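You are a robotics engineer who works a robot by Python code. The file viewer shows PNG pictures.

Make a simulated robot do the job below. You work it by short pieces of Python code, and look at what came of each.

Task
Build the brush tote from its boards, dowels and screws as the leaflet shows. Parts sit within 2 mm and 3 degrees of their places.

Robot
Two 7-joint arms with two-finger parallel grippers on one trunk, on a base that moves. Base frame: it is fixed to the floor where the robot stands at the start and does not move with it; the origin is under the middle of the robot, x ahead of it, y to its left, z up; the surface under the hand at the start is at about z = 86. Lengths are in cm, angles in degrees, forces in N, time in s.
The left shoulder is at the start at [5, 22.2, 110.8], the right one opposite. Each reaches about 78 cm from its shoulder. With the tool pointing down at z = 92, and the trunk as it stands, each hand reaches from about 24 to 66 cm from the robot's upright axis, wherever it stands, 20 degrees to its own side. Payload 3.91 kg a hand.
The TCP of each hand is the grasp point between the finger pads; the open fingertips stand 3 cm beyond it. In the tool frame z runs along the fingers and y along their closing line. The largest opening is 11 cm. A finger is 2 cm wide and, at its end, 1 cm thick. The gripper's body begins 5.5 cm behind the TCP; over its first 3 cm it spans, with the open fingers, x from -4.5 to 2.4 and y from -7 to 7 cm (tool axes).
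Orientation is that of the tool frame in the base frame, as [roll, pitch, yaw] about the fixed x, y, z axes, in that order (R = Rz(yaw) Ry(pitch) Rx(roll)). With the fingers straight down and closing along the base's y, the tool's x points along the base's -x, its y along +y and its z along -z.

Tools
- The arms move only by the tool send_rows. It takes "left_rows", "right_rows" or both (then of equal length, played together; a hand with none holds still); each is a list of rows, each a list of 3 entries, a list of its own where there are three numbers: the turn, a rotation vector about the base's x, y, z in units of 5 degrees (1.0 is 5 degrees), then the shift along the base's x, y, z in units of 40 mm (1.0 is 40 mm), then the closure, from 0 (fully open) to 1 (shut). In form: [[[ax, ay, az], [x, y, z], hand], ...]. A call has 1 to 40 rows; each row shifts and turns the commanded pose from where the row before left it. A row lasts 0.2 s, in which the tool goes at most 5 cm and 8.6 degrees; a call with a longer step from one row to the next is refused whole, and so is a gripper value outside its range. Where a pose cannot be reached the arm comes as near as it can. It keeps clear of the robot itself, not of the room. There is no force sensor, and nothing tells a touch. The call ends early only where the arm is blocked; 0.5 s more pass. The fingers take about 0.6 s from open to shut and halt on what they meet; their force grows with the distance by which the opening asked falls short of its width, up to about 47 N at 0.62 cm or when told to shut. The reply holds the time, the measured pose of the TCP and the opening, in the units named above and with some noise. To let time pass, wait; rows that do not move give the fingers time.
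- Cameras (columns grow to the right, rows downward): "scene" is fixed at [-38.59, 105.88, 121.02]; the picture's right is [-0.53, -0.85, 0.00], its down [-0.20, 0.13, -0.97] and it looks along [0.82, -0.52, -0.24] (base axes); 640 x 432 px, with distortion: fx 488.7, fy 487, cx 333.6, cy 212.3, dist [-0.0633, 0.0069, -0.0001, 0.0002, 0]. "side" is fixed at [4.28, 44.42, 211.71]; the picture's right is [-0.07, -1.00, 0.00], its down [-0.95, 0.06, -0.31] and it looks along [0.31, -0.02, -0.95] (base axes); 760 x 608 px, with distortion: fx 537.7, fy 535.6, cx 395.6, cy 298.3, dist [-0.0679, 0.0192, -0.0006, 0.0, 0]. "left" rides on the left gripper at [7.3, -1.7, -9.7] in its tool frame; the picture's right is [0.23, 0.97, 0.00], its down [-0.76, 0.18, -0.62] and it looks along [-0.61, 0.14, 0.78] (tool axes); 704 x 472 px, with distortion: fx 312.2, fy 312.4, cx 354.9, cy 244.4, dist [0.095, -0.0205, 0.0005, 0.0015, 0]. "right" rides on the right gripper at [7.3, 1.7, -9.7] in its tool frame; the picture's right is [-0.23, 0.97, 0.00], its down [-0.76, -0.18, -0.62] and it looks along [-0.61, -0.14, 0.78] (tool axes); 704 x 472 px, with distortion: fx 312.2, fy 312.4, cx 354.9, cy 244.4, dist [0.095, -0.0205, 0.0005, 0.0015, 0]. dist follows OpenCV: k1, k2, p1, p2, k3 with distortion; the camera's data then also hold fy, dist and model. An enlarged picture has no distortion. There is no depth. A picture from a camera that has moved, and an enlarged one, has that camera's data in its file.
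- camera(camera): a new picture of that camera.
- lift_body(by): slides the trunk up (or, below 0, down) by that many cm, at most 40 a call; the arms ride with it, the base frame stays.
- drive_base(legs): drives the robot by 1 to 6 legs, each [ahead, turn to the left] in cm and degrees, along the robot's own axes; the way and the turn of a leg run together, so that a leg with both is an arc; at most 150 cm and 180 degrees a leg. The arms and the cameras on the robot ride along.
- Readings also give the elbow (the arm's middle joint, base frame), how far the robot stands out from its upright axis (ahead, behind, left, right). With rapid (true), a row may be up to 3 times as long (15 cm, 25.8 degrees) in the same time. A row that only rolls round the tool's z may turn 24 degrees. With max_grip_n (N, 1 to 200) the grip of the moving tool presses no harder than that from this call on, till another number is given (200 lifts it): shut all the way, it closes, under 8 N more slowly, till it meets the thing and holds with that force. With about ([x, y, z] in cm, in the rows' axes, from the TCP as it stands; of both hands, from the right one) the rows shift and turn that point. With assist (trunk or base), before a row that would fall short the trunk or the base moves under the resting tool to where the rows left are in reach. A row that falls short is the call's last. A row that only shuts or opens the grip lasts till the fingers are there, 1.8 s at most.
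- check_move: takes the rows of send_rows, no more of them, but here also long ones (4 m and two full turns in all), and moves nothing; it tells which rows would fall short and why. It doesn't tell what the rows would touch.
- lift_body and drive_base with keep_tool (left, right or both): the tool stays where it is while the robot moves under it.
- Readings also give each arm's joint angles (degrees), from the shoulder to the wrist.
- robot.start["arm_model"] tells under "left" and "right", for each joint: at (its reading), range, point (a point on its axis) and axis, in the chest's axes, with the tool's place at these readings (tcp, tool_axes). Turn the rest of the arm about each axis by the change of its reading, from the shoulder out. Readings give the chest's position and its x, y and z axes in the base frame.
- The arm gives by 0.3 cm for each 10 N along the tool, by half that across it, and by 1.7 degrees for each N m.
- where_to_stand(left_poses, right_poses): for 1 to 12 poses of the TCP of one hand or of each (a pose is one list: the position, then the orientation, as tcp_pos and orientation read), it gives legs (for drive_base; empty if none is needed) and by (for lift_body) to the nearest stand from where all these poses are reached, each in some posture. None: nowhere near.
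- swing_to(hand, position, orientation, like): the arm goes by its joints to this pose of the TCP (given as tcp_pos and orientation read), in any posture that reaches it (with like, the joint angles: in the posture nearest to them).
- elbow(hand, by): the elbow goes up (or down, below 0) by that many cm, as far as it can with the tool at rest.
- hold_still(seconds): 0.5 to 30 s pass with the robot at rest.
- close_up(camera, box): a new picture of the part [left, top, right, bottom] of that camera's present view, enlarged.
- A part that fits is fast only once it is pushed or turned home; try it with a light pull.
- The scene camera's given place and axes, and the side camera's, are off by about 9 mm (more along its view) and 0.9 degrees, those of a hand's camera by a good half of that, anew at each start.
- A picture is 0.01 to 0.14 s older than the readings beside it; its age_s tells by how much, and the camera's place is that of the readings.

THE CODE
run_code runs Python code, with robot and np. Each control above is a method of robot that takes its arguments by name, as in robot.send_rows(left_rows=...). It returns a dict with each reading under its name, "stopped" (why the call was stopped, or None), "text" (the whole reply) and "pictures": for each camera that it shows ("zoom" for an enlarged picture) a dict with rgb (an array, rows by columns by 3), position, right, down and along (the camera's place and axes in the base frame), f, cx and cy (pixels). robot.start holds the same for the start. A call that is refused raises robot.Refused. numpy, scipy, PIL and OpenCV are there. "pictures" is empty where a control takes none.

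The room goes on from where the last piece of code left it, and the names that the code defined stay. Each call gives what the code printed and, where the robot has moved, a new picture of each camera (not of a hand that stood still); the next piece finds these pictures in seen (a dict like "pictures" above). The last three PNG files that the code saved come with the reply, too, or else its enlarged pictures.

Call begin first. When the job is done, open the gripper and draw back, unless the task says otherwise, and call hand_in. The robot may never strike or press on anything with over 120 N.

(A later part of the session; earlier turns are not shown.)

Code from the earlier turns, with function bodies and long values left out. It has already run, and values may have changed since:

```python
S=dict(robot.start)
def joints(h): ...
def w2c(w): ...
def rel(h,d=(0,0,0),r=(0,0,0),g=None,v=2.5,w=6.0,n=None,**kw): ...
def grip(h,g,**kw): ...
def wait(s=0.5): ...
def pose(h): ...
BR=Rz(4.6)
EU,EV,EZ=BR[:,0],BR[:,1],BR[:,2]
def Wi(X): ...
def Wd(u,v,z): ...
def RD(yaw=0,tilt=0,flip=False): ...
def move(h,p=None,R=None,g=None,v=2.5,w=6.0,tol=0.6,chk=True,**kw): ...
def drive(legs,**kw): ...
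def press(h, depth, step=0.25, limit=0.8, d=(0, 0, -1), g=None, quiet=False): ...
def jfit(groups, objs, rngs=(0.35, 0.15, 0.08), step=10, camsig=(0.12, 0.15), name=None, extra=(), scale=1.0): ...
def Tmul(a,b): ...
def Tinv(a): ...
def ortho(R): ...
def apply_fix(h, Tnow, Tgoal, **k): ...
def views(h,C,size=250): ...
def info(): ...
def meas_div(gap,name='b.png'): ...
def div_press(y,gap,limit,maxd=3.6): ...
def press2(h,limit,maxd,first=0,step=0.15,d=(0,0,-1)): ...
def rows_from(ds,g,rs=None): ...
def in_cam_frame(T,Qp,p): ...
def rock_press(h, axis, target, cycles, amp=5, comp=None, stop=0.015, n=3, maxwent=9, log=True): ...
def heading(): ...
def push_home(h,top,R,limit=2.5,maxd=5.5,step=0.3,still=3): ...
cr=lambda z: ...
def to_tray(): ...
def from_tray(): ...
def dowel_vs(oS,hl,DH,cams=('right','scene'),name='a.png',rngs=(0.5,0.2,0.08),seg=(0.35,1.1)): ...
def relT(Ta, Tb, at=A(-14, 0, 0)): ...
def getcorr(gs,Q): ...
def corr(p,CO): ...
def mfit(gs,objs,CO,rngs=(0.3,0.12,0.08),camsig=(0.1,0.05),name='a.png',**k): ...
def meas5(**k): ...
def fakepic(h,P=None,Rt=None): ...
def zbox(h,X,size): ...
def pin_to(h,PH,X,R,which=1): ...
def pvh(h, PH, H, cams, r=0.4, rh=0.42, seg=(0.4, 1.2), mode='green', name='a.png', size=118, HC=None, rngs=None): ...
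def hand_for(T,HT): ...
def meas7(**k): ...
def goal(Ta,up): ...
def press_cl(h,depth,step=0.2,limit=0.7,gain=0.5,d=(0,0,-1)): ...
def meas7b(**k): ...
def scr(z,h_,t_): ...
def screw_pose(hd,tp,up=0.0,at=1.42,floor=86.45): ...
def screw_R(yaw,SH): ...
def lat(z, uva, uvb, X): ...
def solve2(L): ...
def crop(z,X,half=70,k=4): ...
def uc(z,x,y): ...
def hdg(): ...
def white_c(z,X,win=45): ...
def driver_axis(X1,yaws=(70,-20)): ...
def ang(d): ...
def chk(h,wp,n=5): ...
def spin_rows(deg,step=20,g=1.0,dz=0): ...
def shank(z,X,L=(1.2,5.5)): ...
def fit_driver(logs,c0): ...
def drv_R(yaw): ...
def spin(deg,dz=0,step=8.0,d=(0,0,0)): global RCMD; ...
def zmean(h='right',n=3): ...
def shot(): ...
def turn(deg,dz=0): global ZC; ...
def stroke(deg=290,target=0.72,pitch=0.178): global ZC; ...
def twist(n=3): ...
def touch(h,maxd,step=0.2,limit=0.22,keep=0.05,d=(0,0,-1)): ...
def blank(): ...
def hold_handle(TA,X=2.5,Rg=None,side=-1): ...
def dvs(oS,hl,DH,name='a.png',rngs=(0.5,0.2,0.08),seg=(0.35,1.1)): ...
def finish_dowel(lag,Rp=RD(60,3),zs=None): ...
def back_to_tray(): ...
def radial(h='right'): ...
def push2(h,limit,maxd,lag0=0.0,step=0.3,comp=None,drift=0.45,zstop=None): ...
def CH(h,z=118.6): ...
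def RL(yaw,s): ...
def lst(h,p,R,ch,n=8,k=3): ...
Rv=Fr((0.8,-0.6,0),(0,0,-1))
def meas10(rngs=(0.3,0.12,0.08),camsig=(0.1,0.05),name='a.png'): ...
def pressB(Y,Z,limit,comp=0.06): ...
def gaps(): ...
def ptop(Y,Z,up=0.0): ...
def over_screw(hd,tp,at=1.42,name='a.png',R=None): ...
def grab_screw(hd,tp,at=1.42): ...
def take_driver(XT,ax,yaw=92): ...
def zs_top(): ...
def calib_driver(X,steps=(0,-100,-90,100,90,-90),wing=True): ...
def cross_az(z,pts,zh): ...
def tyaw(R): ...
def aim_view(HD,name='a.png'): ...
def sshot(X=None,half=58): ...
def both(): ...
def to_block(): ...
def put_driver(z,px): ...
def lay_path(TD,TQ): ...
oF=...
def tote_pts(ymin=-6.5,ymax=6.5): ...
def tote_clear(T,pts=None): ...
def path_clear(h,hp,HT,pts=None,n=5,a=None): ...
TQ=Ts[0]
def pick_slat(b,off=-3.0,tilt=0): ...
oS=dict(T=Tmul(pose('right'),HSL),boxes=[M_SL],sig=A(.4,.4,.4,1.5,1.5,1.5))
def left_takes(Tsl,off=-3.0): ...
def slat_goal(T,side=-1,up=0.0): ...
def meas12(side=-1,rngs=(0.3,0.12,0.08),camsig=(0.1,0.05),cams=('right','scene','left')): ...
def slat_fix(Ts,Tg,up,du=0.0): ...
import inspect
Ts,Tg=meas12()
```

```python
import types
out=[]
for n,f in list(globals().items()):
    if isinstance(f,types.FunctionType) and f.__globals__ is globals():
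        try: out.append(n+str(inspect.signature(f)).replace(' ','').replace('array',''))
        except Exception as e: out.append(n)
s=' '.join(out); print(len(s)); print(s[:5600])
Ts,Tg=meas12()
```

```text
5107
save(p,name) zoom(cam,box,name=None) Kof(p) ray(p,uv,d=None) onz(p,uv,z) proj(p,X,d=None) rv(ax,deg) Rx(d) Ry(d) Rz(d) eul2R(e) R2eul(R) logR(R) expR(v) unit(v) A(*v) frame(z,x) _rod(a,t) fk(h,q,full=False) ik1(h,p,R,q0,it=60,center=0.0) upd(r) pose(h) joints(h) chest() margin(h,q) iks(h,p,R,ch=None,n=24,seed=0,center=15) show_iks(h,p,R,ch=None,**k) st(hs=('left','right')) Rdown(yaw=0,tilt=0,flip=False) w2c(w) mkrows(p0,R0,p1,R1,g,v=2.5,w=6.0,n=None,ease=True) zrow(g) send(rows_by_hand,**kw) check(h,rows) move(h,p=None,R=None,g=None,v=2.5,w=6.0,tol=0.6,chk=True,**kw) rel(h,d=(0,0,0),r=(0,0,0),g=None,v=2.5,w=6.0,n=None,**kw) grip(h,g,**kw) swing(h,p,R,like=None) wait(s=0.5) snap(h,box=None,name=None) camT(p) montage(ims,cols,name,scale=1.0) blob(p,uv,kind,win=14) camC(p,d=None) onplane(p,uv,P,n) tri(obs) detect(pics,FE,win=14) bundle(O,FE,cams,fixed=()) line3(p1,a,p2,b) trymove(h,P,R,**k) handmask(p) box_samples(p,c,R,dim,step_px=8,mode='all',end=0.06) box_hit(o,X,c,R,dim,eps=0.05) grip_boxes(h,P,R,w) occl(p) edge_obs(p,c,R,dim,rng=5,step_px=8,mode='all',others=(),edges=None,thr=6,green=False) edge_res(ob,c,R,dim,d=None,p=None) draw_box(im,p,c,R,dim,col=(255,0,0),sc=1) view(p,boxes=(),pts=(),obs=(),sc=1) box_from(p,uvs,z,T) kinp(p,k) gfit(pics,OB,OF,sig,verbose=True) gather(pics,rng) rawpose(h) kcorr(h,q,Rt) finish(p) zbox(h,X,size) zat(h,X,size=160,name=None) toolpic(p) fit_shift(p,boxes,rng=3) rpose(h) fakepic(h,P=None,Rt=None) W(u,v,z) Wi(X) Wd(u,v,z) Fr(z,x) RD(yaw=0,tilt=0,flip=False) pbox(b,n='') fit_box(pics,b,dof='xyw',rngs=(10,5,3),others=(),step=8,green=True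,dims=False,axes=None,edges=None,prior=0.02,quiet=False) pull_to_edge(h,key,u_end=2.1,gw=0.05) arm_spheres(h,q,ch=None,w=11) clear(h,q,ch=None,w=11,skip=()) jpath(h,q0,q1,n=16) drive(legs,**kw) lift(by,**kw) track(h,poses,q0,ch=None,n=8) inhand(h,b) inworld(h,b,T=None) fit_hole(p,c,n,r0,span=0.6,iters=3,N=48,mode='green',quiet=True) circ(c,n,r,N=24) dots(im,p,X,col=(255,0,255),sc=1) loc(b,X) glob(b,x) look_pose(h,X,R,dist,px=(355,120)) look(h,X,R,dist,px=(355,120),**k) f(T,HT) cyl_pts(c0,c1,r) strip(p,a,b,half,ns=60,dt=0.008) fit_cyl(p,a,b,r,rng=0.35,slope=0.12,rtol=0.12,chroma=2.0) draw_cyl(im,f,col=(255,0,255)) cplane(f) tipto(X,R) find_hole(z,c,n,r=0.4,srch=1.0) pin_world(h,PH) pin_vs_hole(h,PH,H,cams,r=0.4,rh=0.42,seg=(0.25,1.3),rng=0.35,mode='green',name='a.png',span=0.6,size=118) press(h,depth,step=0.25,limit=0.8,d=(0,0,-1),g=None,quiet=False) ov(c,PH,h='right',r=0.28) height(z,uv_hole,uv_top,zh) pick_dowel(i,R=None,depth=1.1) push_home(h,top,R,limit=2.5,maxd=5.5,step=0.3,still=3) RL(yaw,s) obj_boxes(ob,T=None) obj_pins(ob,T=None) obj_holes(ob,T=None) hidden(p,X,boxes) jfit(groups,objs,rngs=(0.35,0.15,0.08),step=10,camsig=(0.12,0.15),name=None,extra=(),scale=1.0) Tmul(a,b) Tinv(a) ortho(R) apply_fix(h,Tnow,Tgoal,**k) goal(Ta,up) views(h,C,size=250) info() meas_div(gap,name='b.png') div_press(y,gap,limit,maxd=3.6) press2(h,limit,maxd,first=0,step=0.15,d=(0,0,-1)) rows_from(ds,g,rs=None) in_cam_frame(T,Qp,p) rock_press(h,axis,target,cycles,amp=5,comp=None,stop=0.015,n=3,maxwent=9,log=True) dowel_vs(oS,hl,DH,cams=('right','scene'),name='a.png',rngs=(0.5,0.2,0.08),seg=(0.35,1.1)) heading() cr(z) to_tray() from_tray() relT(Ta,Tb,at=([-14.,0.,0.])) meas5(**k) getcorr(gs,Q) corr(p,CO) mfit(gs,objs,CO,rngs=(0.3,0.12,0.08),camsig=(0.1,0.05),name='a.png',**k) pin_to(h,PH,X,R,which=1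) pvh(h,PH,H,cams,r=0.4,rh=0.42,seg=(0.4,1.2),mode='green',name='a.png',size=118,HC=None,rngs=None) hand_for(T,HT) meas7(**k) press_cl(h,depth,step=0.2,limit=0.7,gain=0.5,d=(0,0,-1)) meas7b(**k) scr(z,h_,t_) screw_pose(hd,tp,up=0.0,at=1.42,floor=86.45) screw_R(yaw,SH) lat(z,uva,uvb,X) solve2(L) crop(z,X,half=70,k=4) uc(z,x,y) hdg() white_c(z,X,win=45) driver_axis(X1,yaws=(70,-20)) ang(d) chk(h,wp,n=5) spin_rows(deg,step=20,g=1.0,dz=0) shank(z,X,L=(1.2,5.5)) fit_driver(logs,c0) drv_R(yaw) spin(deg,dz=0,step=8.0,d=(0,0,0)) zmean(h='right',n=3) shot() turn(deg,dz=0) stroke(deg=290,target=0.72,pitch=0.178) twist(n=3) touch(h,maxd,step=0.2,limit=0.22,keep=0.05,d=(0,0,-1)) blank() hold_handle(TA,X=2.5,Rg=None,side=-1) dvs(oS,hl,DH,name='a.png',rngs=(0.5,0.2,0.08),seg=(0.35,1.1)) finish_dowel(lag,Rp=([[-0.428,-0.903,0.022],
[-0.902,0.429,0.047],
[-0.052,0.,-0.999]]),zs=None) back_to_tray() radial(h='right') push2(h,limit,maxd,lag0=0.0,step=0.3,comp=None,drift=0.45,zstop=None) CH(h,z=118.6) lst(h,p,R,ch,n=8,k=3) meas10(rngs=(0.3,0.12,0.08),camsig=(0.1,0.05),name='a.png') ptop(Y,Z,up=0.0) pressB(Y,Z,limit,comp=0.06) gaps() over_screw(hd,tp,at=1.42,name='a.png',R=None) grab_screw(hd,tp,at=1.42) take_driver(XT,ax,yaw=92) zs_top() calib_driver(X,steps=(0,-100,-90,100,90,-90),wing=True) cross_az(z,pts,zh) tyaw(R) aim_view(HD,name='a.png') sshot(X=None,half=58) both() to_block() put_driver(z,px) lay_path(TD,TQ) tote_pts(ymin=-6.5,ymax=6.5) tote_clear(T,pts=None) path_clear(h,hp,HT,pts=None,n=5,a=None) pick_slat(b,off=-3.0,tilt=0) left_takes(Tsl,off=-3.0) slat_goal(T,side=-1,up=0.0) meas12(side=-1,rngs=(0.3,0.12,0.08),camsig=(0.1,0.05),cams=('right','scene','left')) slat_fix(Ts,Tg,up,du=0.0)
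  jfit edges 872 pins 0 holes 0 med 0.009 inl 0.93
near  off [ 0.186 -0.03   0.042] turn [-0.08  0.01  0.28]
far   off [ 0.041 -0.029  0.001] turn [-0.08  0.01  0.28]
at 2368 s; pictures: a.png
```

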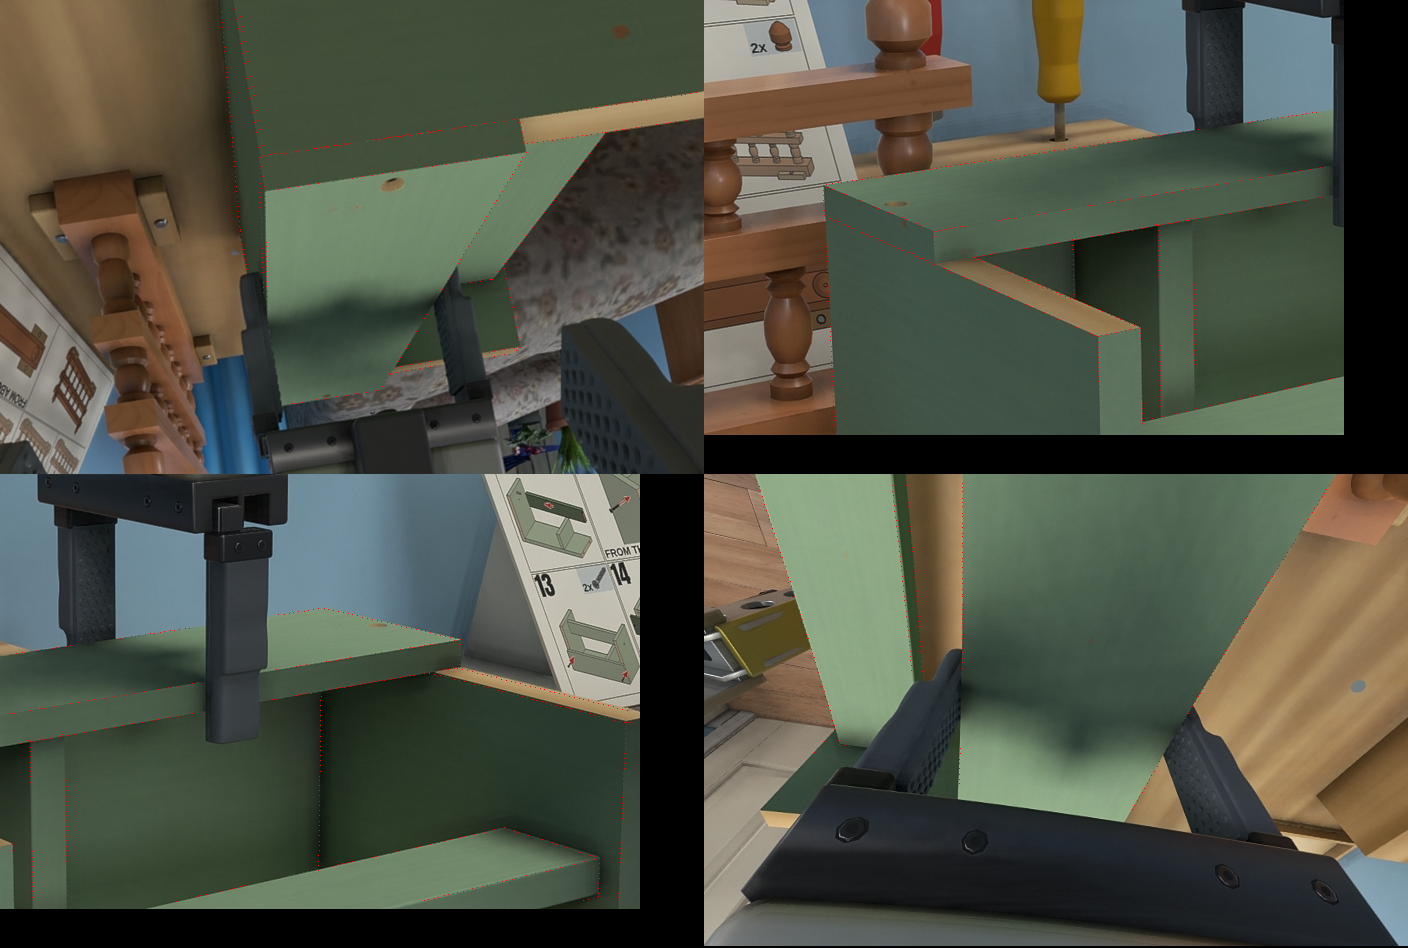

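```python
grip('left',w2c(9.5)); grip('left',w2c(10.0)); wait()
rel('left',(0,0,1.4),v=0.7); wait()
Ts,Tg=meas12()
P,R=pose('left'); print('tips z',P[2]-3,'slat bottom',Ts[1][0][2]-0.6,'side',(Ts[1][0]-P)@R[:,1])
```

```text
jfit edges 902 pins 0 holes 0 med 0.009 inl 0.93
near  off [ 0.195 -0.033  0.041] turn [-0.07  0.    0.33]
far   off [ 0.024 -0.031  0.004] turn [-0.07  0.    0.33]
tips z 99.05412725331306 slat bottom 98.93496932670467 side -0.09375908968696557
at 2371 s; pictures: scene, left, side, a.png
```

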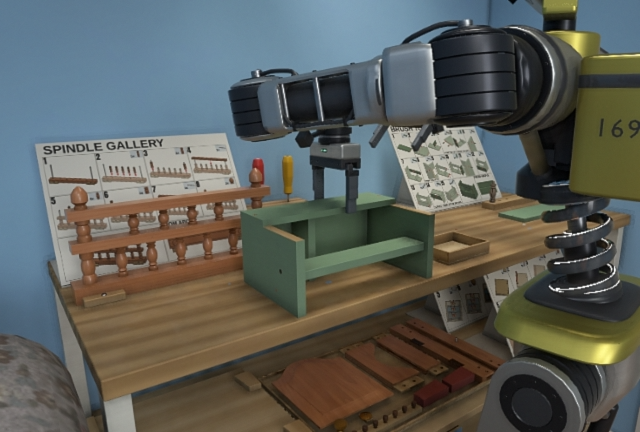

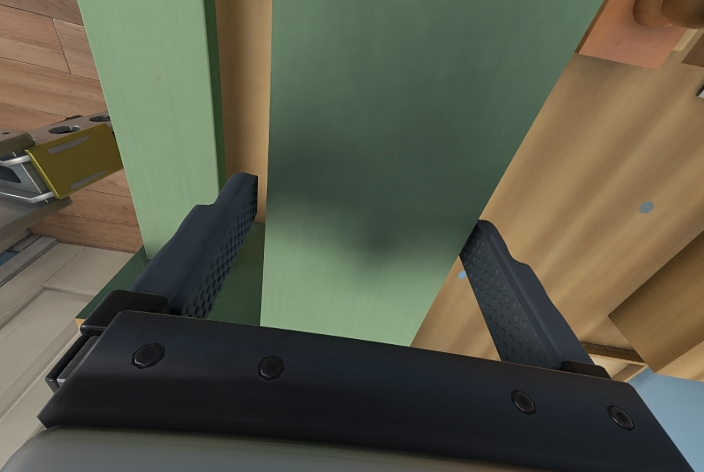

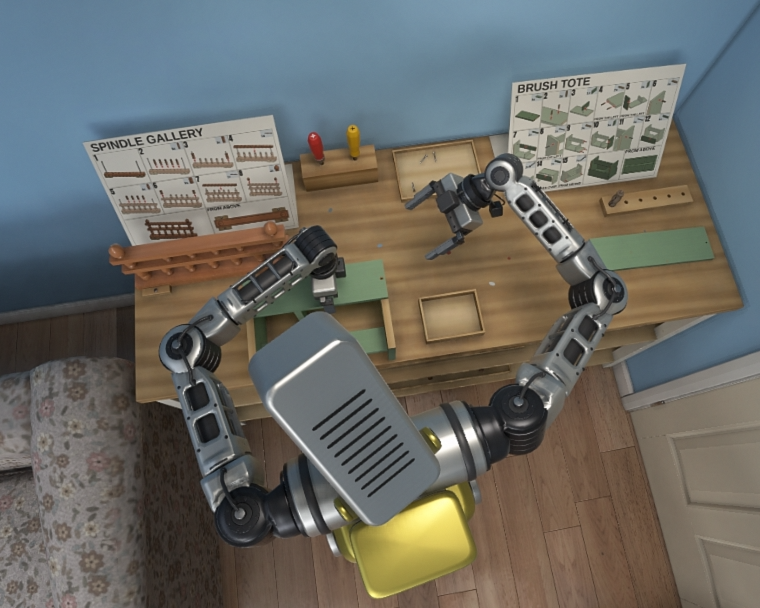

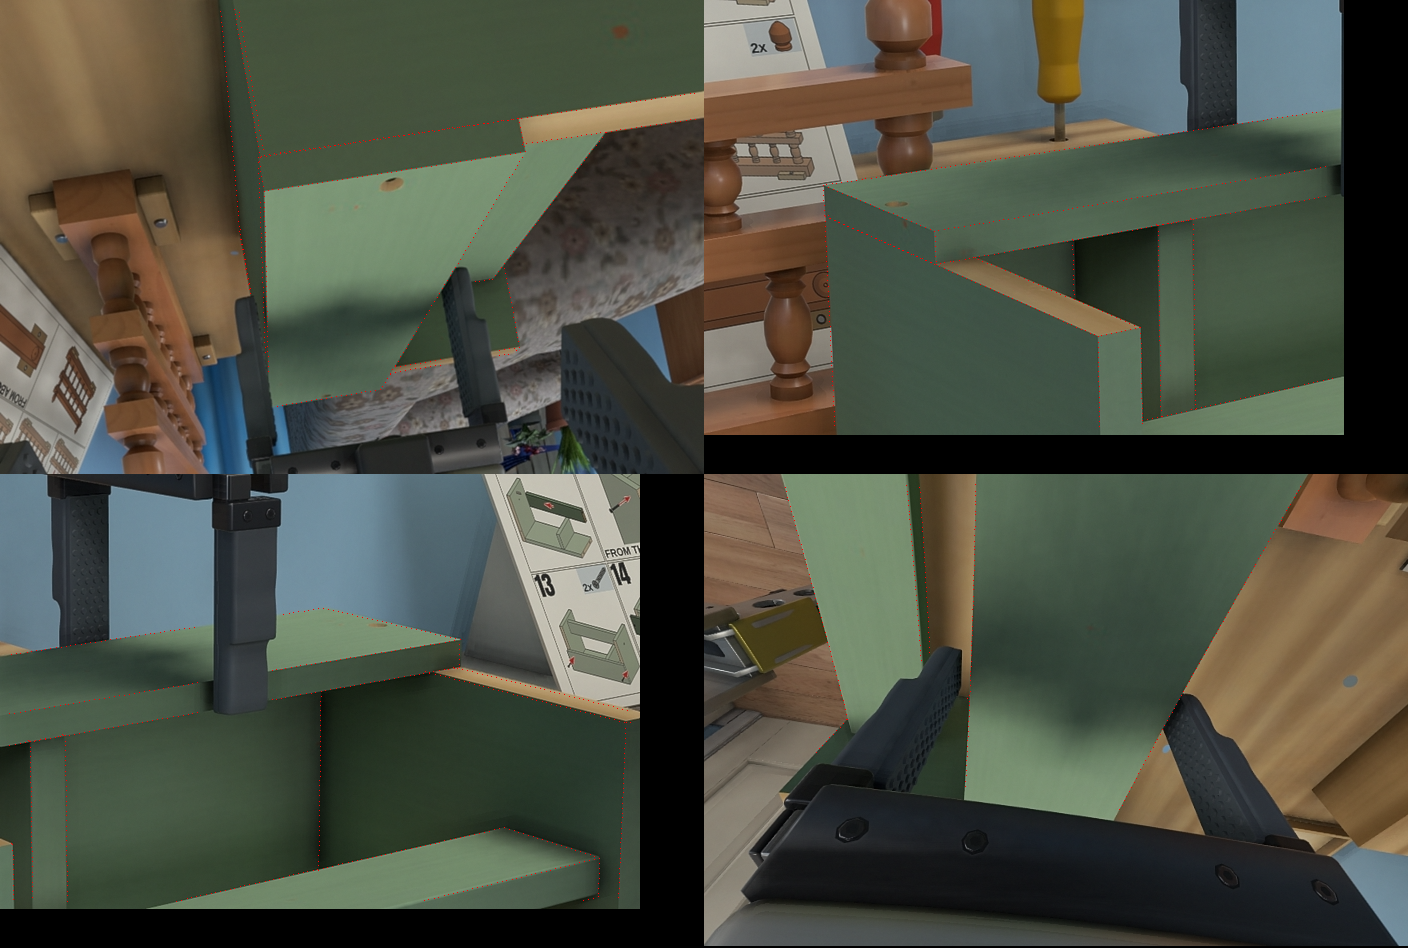

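```python
rel('left',(0,0,0.2),v=0.5); grip('left',w2c(9.4)); grip('left',1.0,max_grip_n=30); wait(); print(S['left_grip_width'])
slat_fix(Ts,Tg,0.12,0.0)
Ts,Tg=meas12()
```

```text
8.97
  fix [-0.11   0.032  0.098] turn [ 0.07 -0.   -0.33]
  jfit edges 953 pins 0 holes 0 med 0.009 inl 0.91
near  off [-0.122  0.068  0.077] turn [-0.14  0.02 -0.32]
far   off [0.045 0.066 0.006] turn [-0.14  0.02 -0.32]
at 2374 s; pictures: scene, left, side, a.png
```

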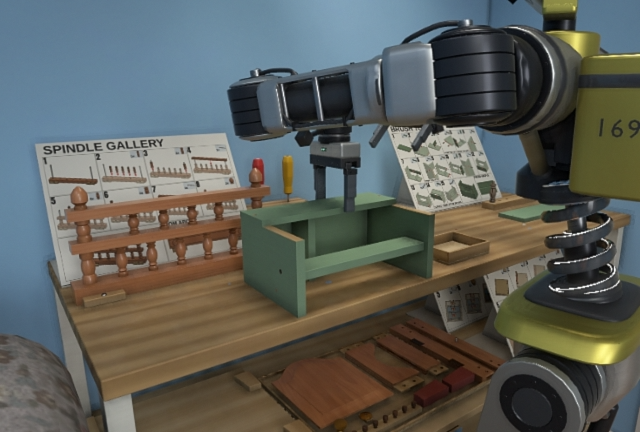

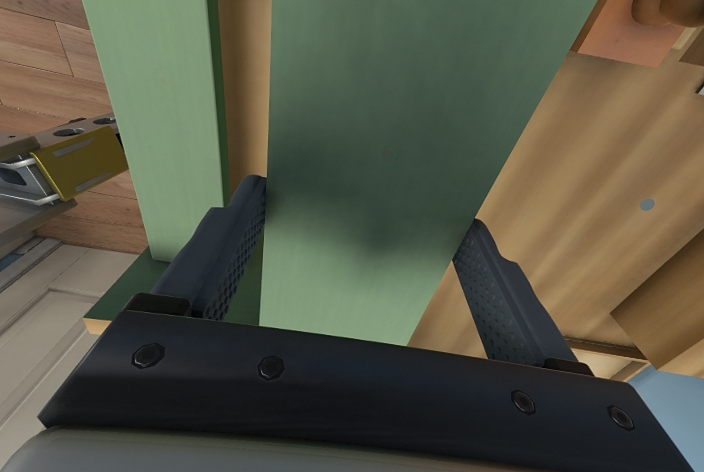

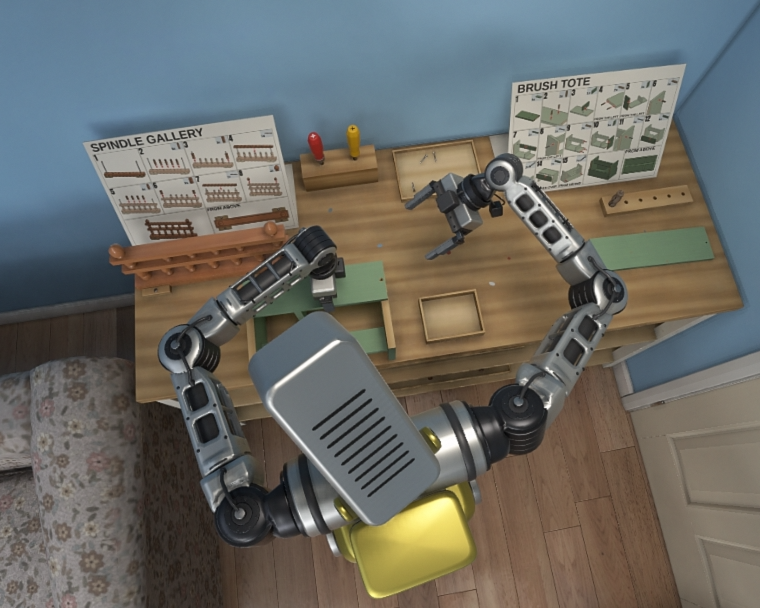

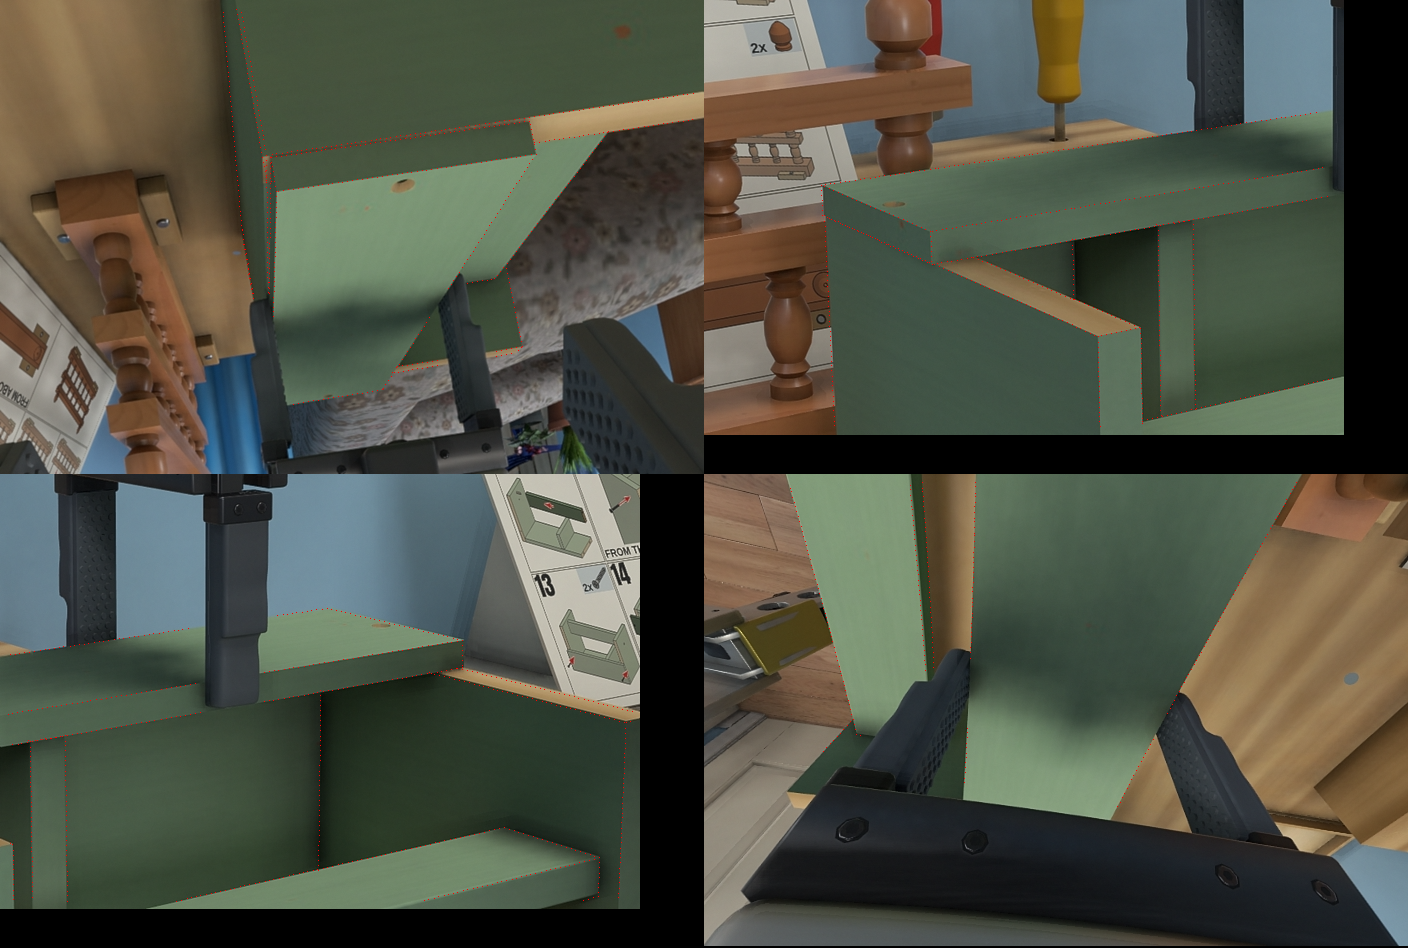

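```python
slat_fix(Ts,Tg,0.1,0.0)
Ts,Tg=meas12()
```

```text
fix [ 0.038 -0.067  0.059] turn [ 0.14 -0.02  0.32]
  jfit edges 951 pins 0 holes 0 med 0.008 inl 0.92
near  off [-0.024  0.009  0.099] turn [-0.19  0.14 -0.3 ]
far   off [0.13  0.008 0.002] turn [-0.19  0.14 -0.3 ]
at 2375 s; pictures: scene, side, a.png
```

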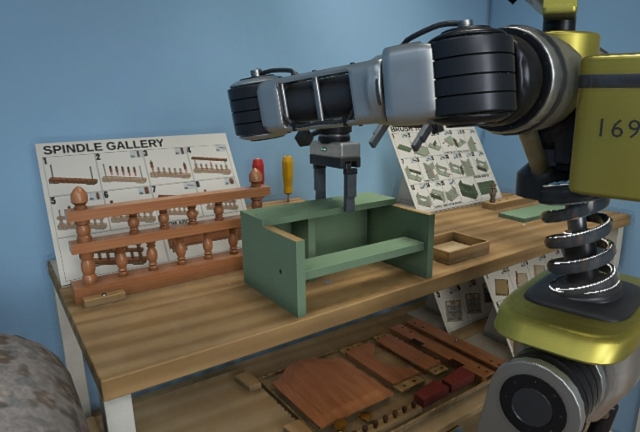

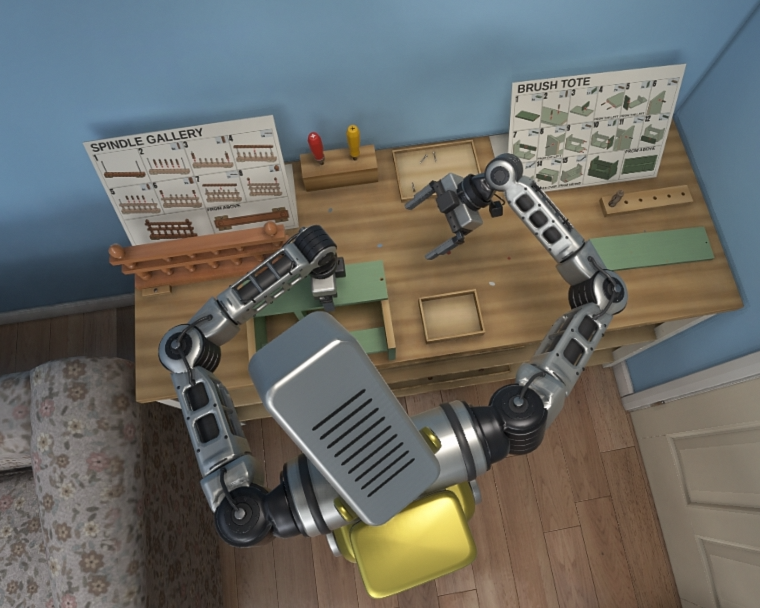

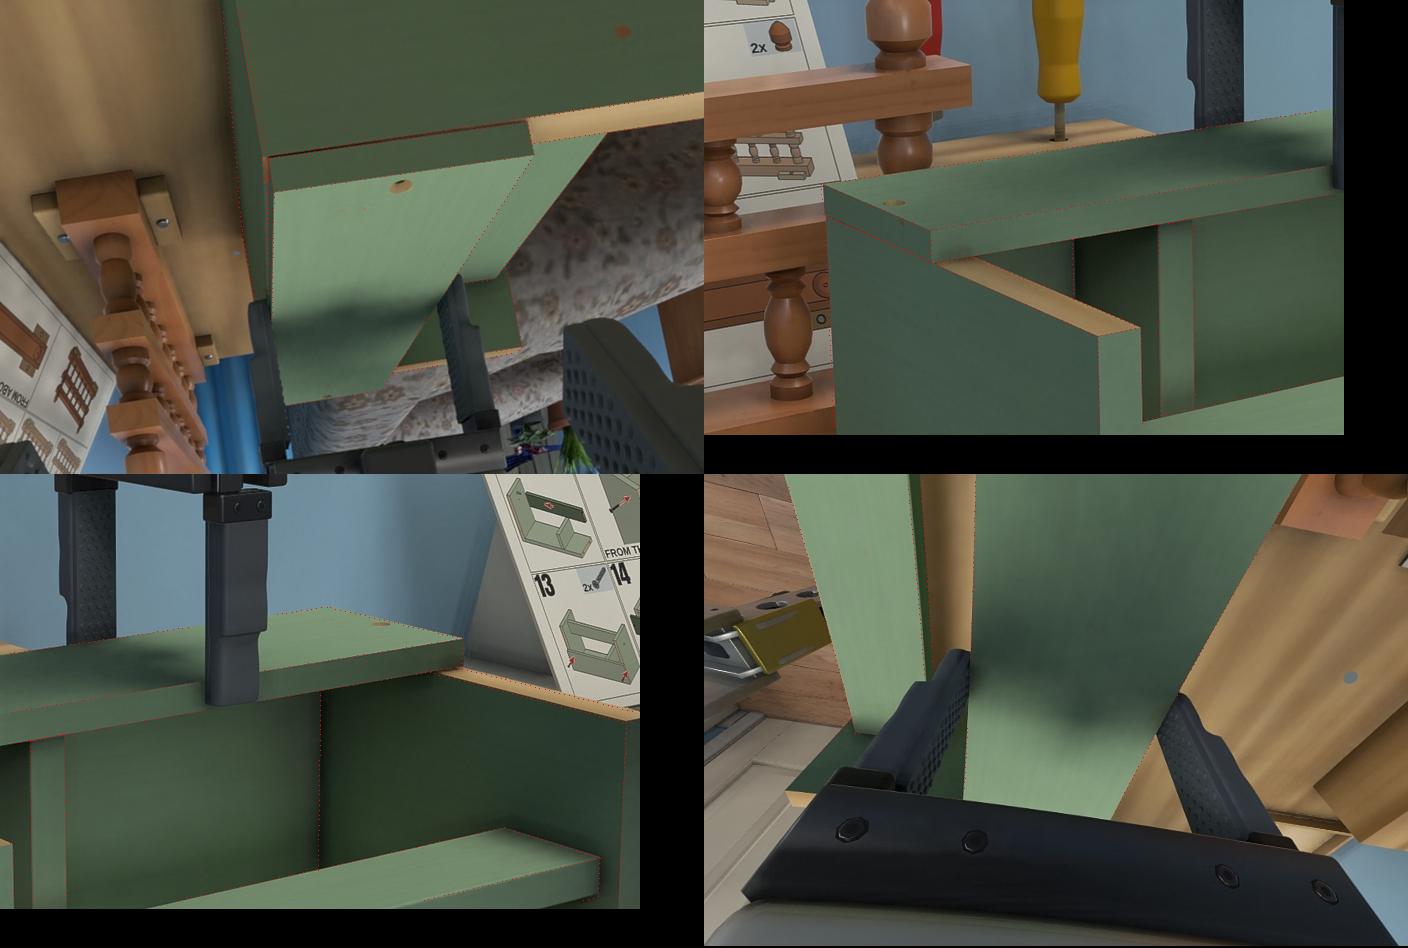

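```python
Tn=(Tg[0]+EZ*0.05,Tg[1]); P,R=pose('left')
rel('left',Wd(-0.05,0,0),(0,0,0.22),n=2); wait(); oS['T']=Tn
Ts,Tg=meas12()
```

```text
jfit edges 958 pins 0 holes 0 med 0.009 inl 0.91
near  off [-0.033 -0.025  0.09 ] turn [-0.19  0.07  0.2 ]
far   off [-0.135 -0.024 -0.007] turn [-0.19  0.07  0.2 ]
at 2377 s; pictures: scene, side, a.png
```

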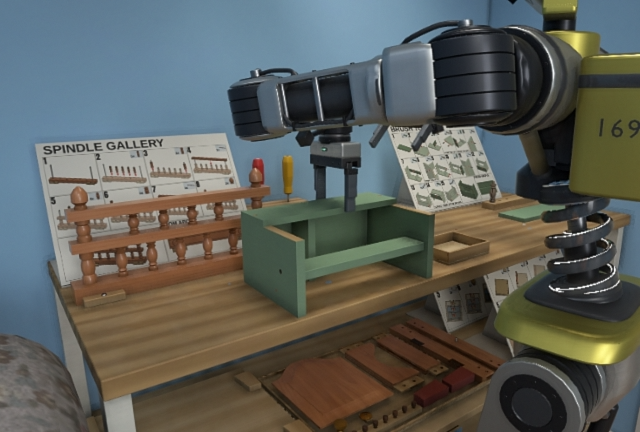

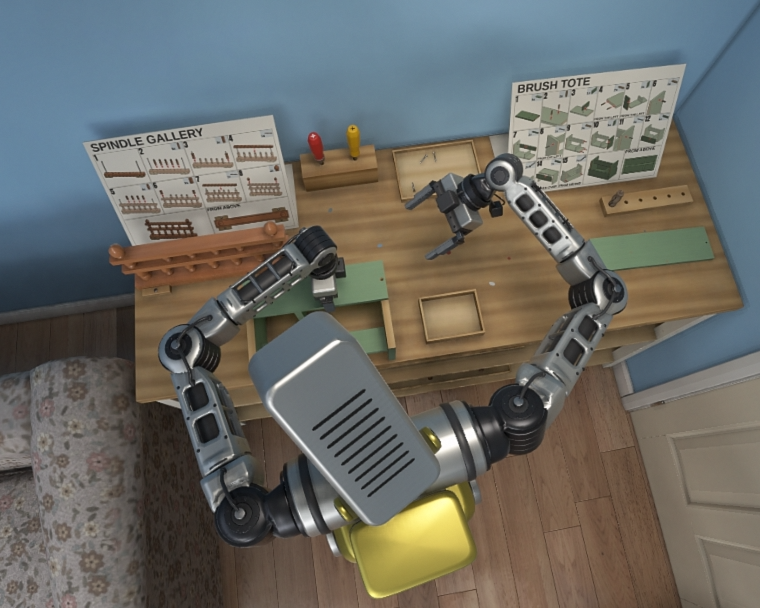

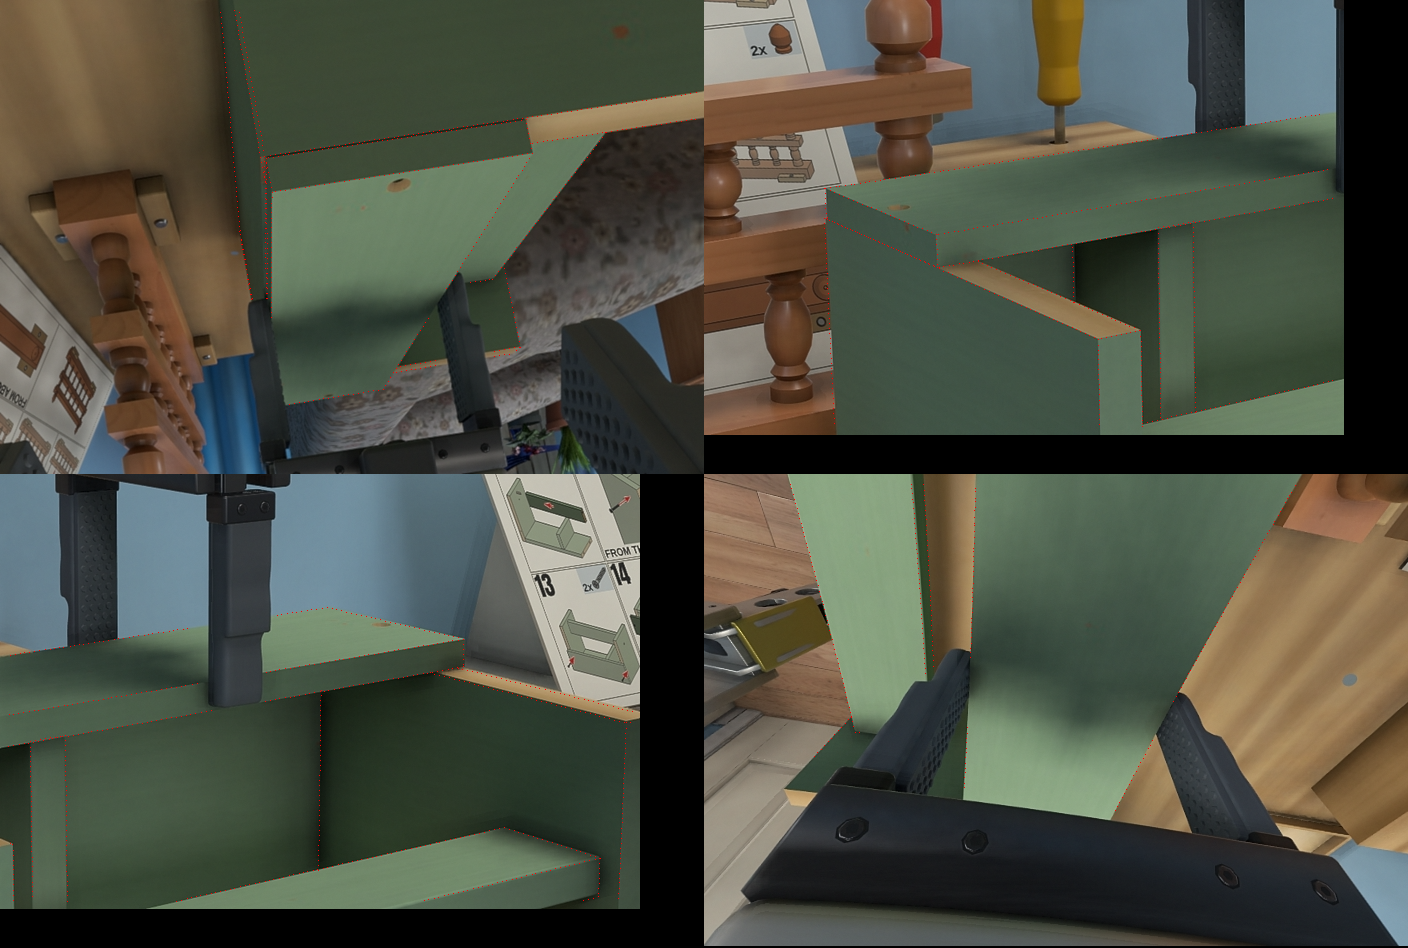

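```python
rel('left',Wd(0.065,0.015,-0.08),n=2); wait(); oS['T']=(oS['T'][0]+Wd(0.07,0.02,-0.04),oS['T'][1])
Ts,Tg=meas12()
```

```text
jfit edges 954 pins 0 holes 0 med 0.009 inl 0.91
near  off [ 0.037 -0.012  0.047] turn [-0.08 -0.07  0.12]
far   off [-0.024 -0.012  0.005] turn [-0.08 -0.07  0.12]
at 2378 s; pictures: scene, side, a.png
```

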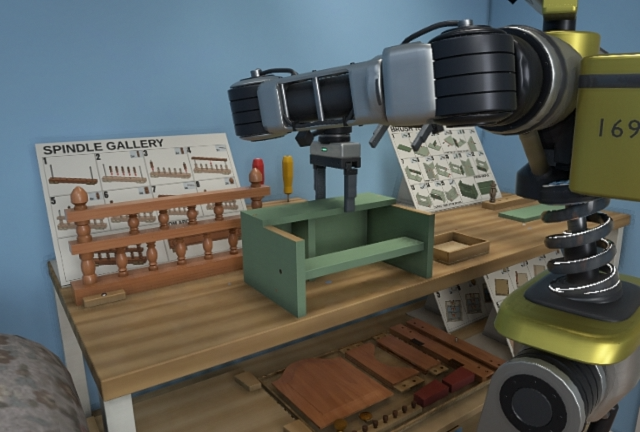

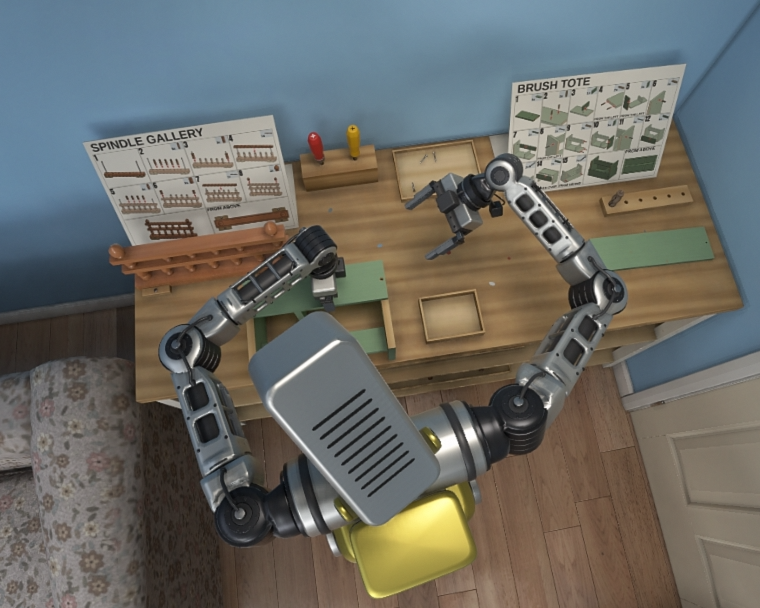

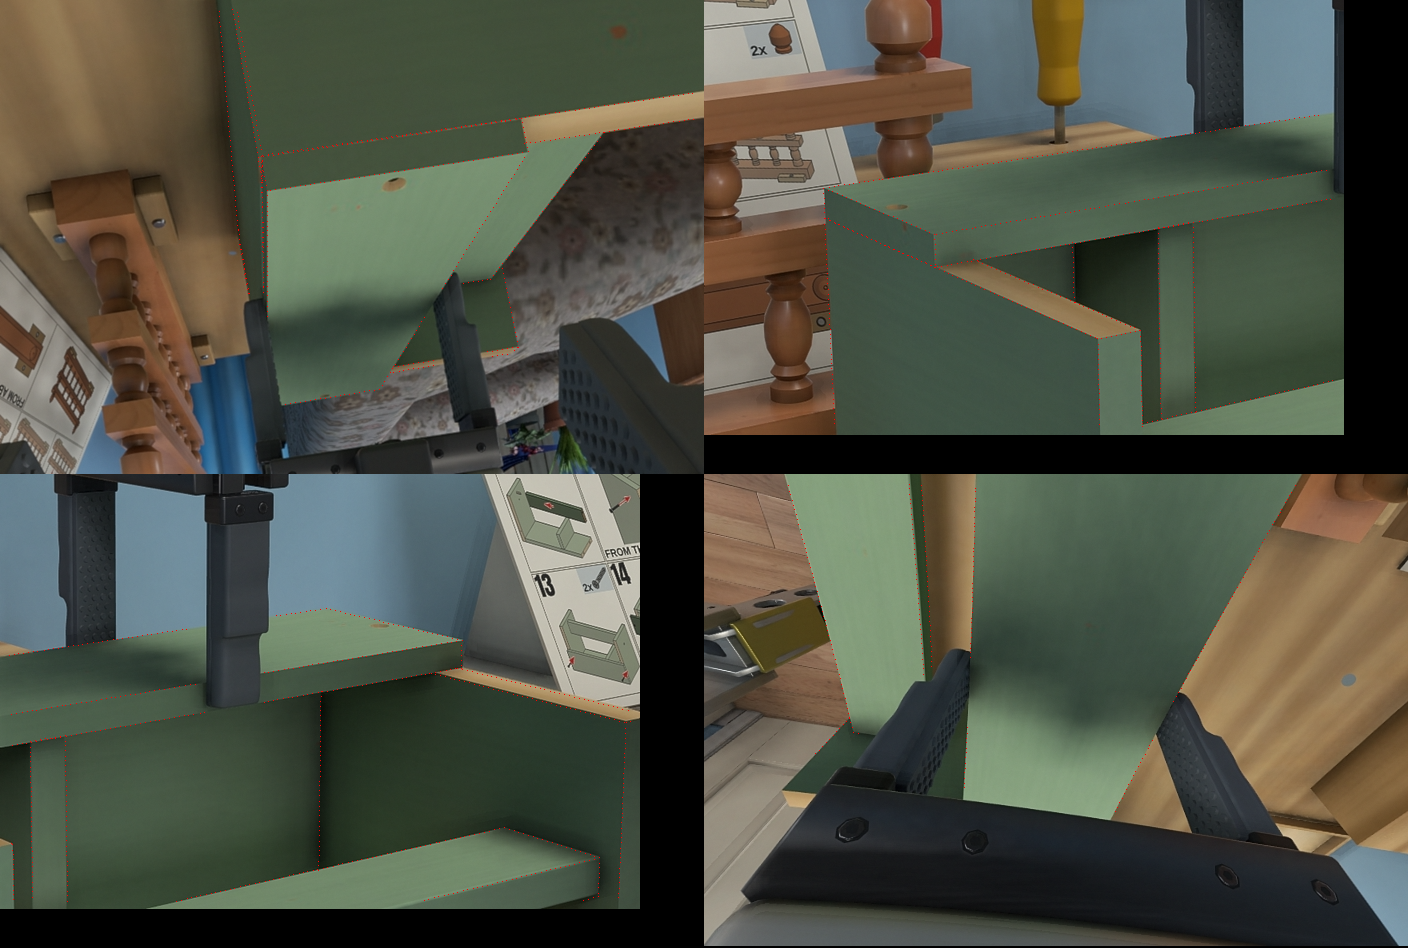

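```python
rel('left',(0,0,-0.04),n=1); grip('left',w2c(9.5)); grip('left',w2c(10.5),max_grip_n=200); wait()
rel('left',(0,0,2),v=0.8); rel('left',(0,0,7),v=2); wait()
Ts,Tg=meas12(); print(Wi(oF['T'][0]))
```

```text
jfit edges 1034 pins 0 holes 0 med 0.011 inl 0.94
near  off [0.026 0.018 0.03 ] turn [-0.02 -0.03  0.11]
far   off [-0.032  0.018  0.019] turn [-0.02 -0.03  0.11]
[19.739 16.945 92.418]
at 2383 s; pictures: scene, left, side, a.png
```

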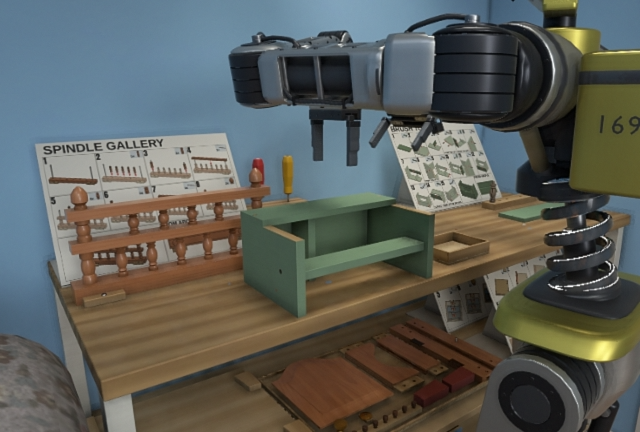

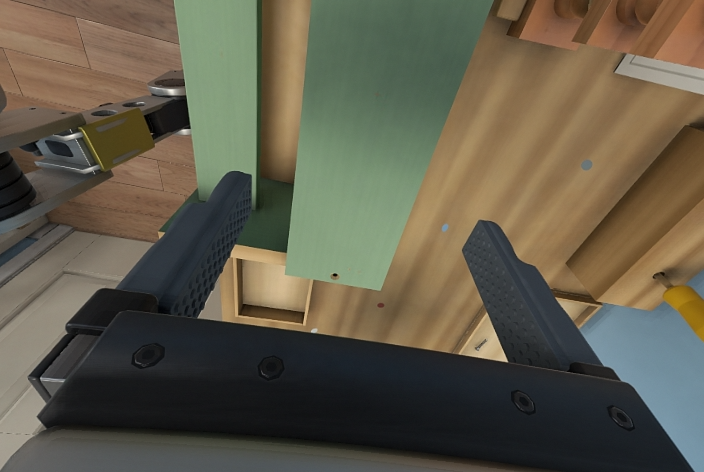

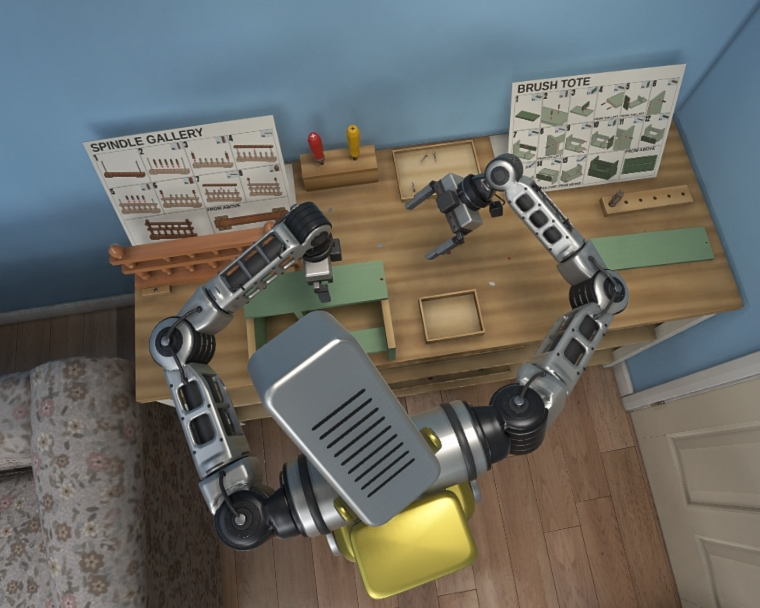

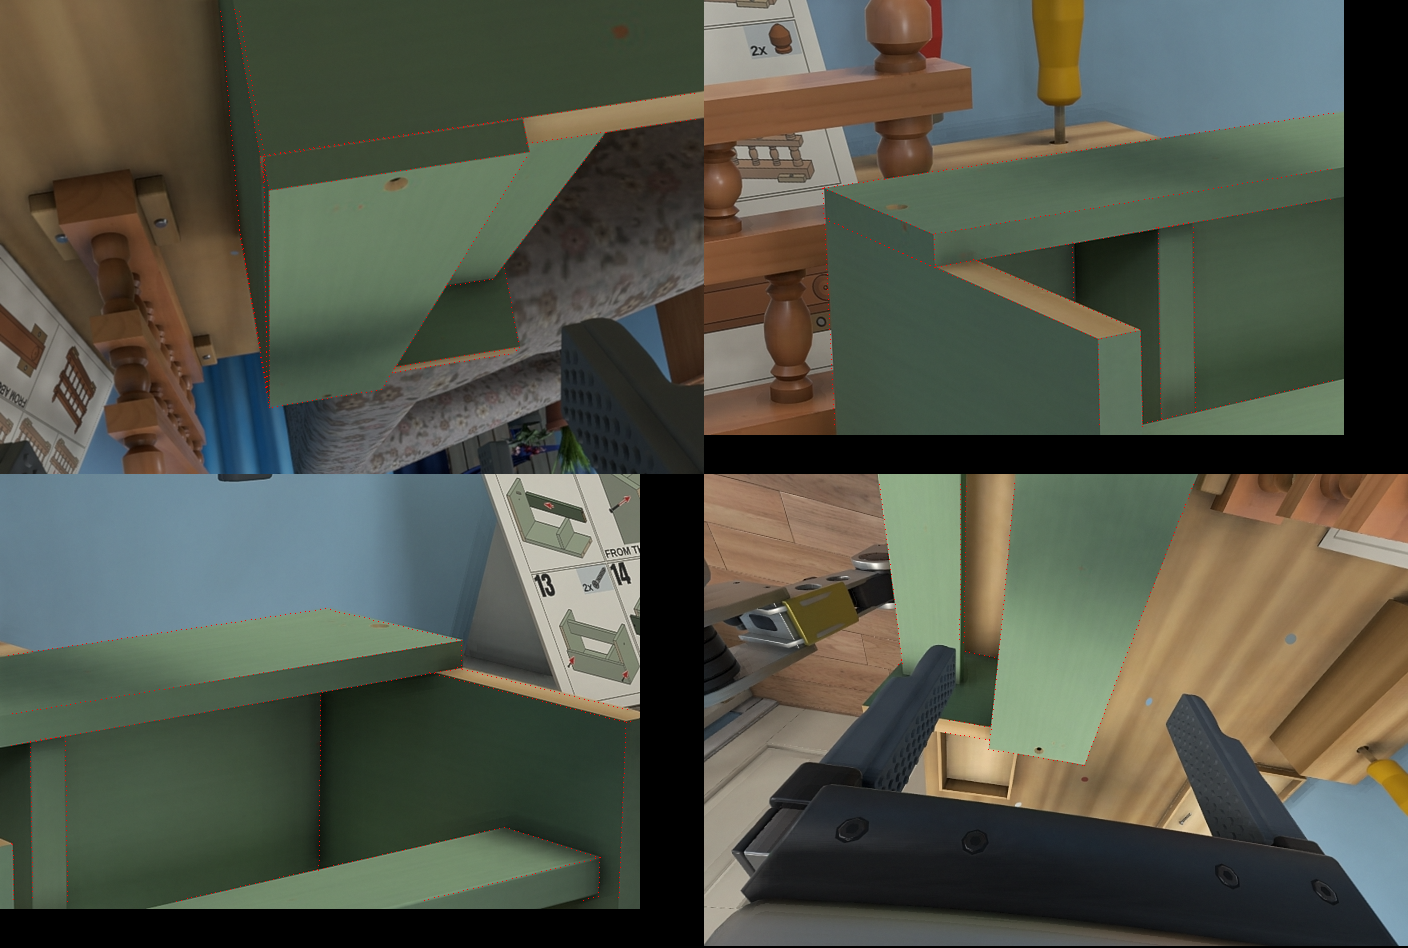

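```python
TS1=oS['T']; TF1=oF['T']
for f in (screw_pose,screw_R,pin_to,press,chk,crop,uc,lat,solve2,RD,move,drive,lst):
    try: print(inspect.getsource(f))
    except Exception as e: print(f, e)
print(BR.T@Rv, joints('left'), joints('right'), hdg())
```

```text
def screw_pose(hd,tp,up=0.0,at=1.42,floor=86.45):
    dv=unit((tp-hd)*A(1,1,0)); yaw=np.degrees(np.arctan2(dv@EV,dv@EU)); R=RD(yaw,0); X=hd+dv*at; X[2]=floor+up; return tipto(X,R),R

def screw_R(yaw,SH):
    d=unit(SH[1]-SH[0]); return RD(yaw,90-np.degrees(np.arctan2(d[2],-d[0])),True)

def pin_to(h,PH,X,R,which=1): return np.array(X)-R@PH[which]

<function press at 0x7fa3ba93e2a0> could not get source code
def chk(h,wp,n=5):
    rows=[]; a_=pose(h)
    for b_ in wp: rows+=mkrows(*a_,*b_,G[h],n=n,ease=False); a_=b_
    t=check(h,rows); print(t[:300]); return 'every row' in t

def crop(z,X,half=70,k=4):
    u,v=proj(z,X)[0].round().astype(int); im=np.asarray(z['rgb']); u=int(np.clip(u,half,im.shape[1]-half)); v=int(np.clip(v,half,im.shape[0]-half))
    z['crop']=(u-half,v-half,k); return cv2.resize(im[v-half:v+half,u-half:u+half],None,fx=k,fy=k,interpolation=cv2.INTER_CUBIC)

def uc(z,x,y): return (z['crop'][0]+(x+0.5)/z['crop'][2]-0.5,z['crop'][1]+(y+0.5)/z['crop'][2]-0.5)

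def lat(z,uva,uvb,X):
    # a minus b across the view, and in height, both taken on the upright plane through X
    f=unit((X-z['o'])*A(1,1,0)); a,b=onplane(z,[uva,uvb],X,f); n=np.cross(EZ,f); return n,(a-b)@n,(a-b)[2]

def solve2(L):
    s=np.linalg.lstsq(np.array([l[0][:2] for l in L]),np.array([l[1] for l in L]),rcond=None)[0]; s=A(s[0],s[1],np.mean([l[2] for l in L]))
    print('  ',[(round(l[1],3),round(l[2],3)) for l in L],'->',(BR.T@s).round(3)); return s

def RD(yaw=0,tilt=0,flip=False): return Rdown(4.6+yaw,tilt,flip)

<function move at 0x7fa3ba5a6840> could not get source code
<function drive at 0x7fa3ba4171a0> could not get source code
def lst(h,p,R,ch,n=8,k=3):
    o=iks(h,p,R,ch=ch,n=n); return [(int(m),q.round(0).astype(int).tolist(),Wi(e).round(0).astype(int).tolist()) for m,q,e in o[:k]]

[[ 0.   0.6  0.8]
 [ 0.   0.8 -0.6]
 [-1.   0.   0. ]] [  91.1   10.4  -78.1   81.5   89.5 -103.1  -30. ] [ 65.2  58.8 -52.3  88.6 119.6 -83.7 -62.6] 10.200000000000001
at 2383 s; pictures: none, as the robot has not moved
```

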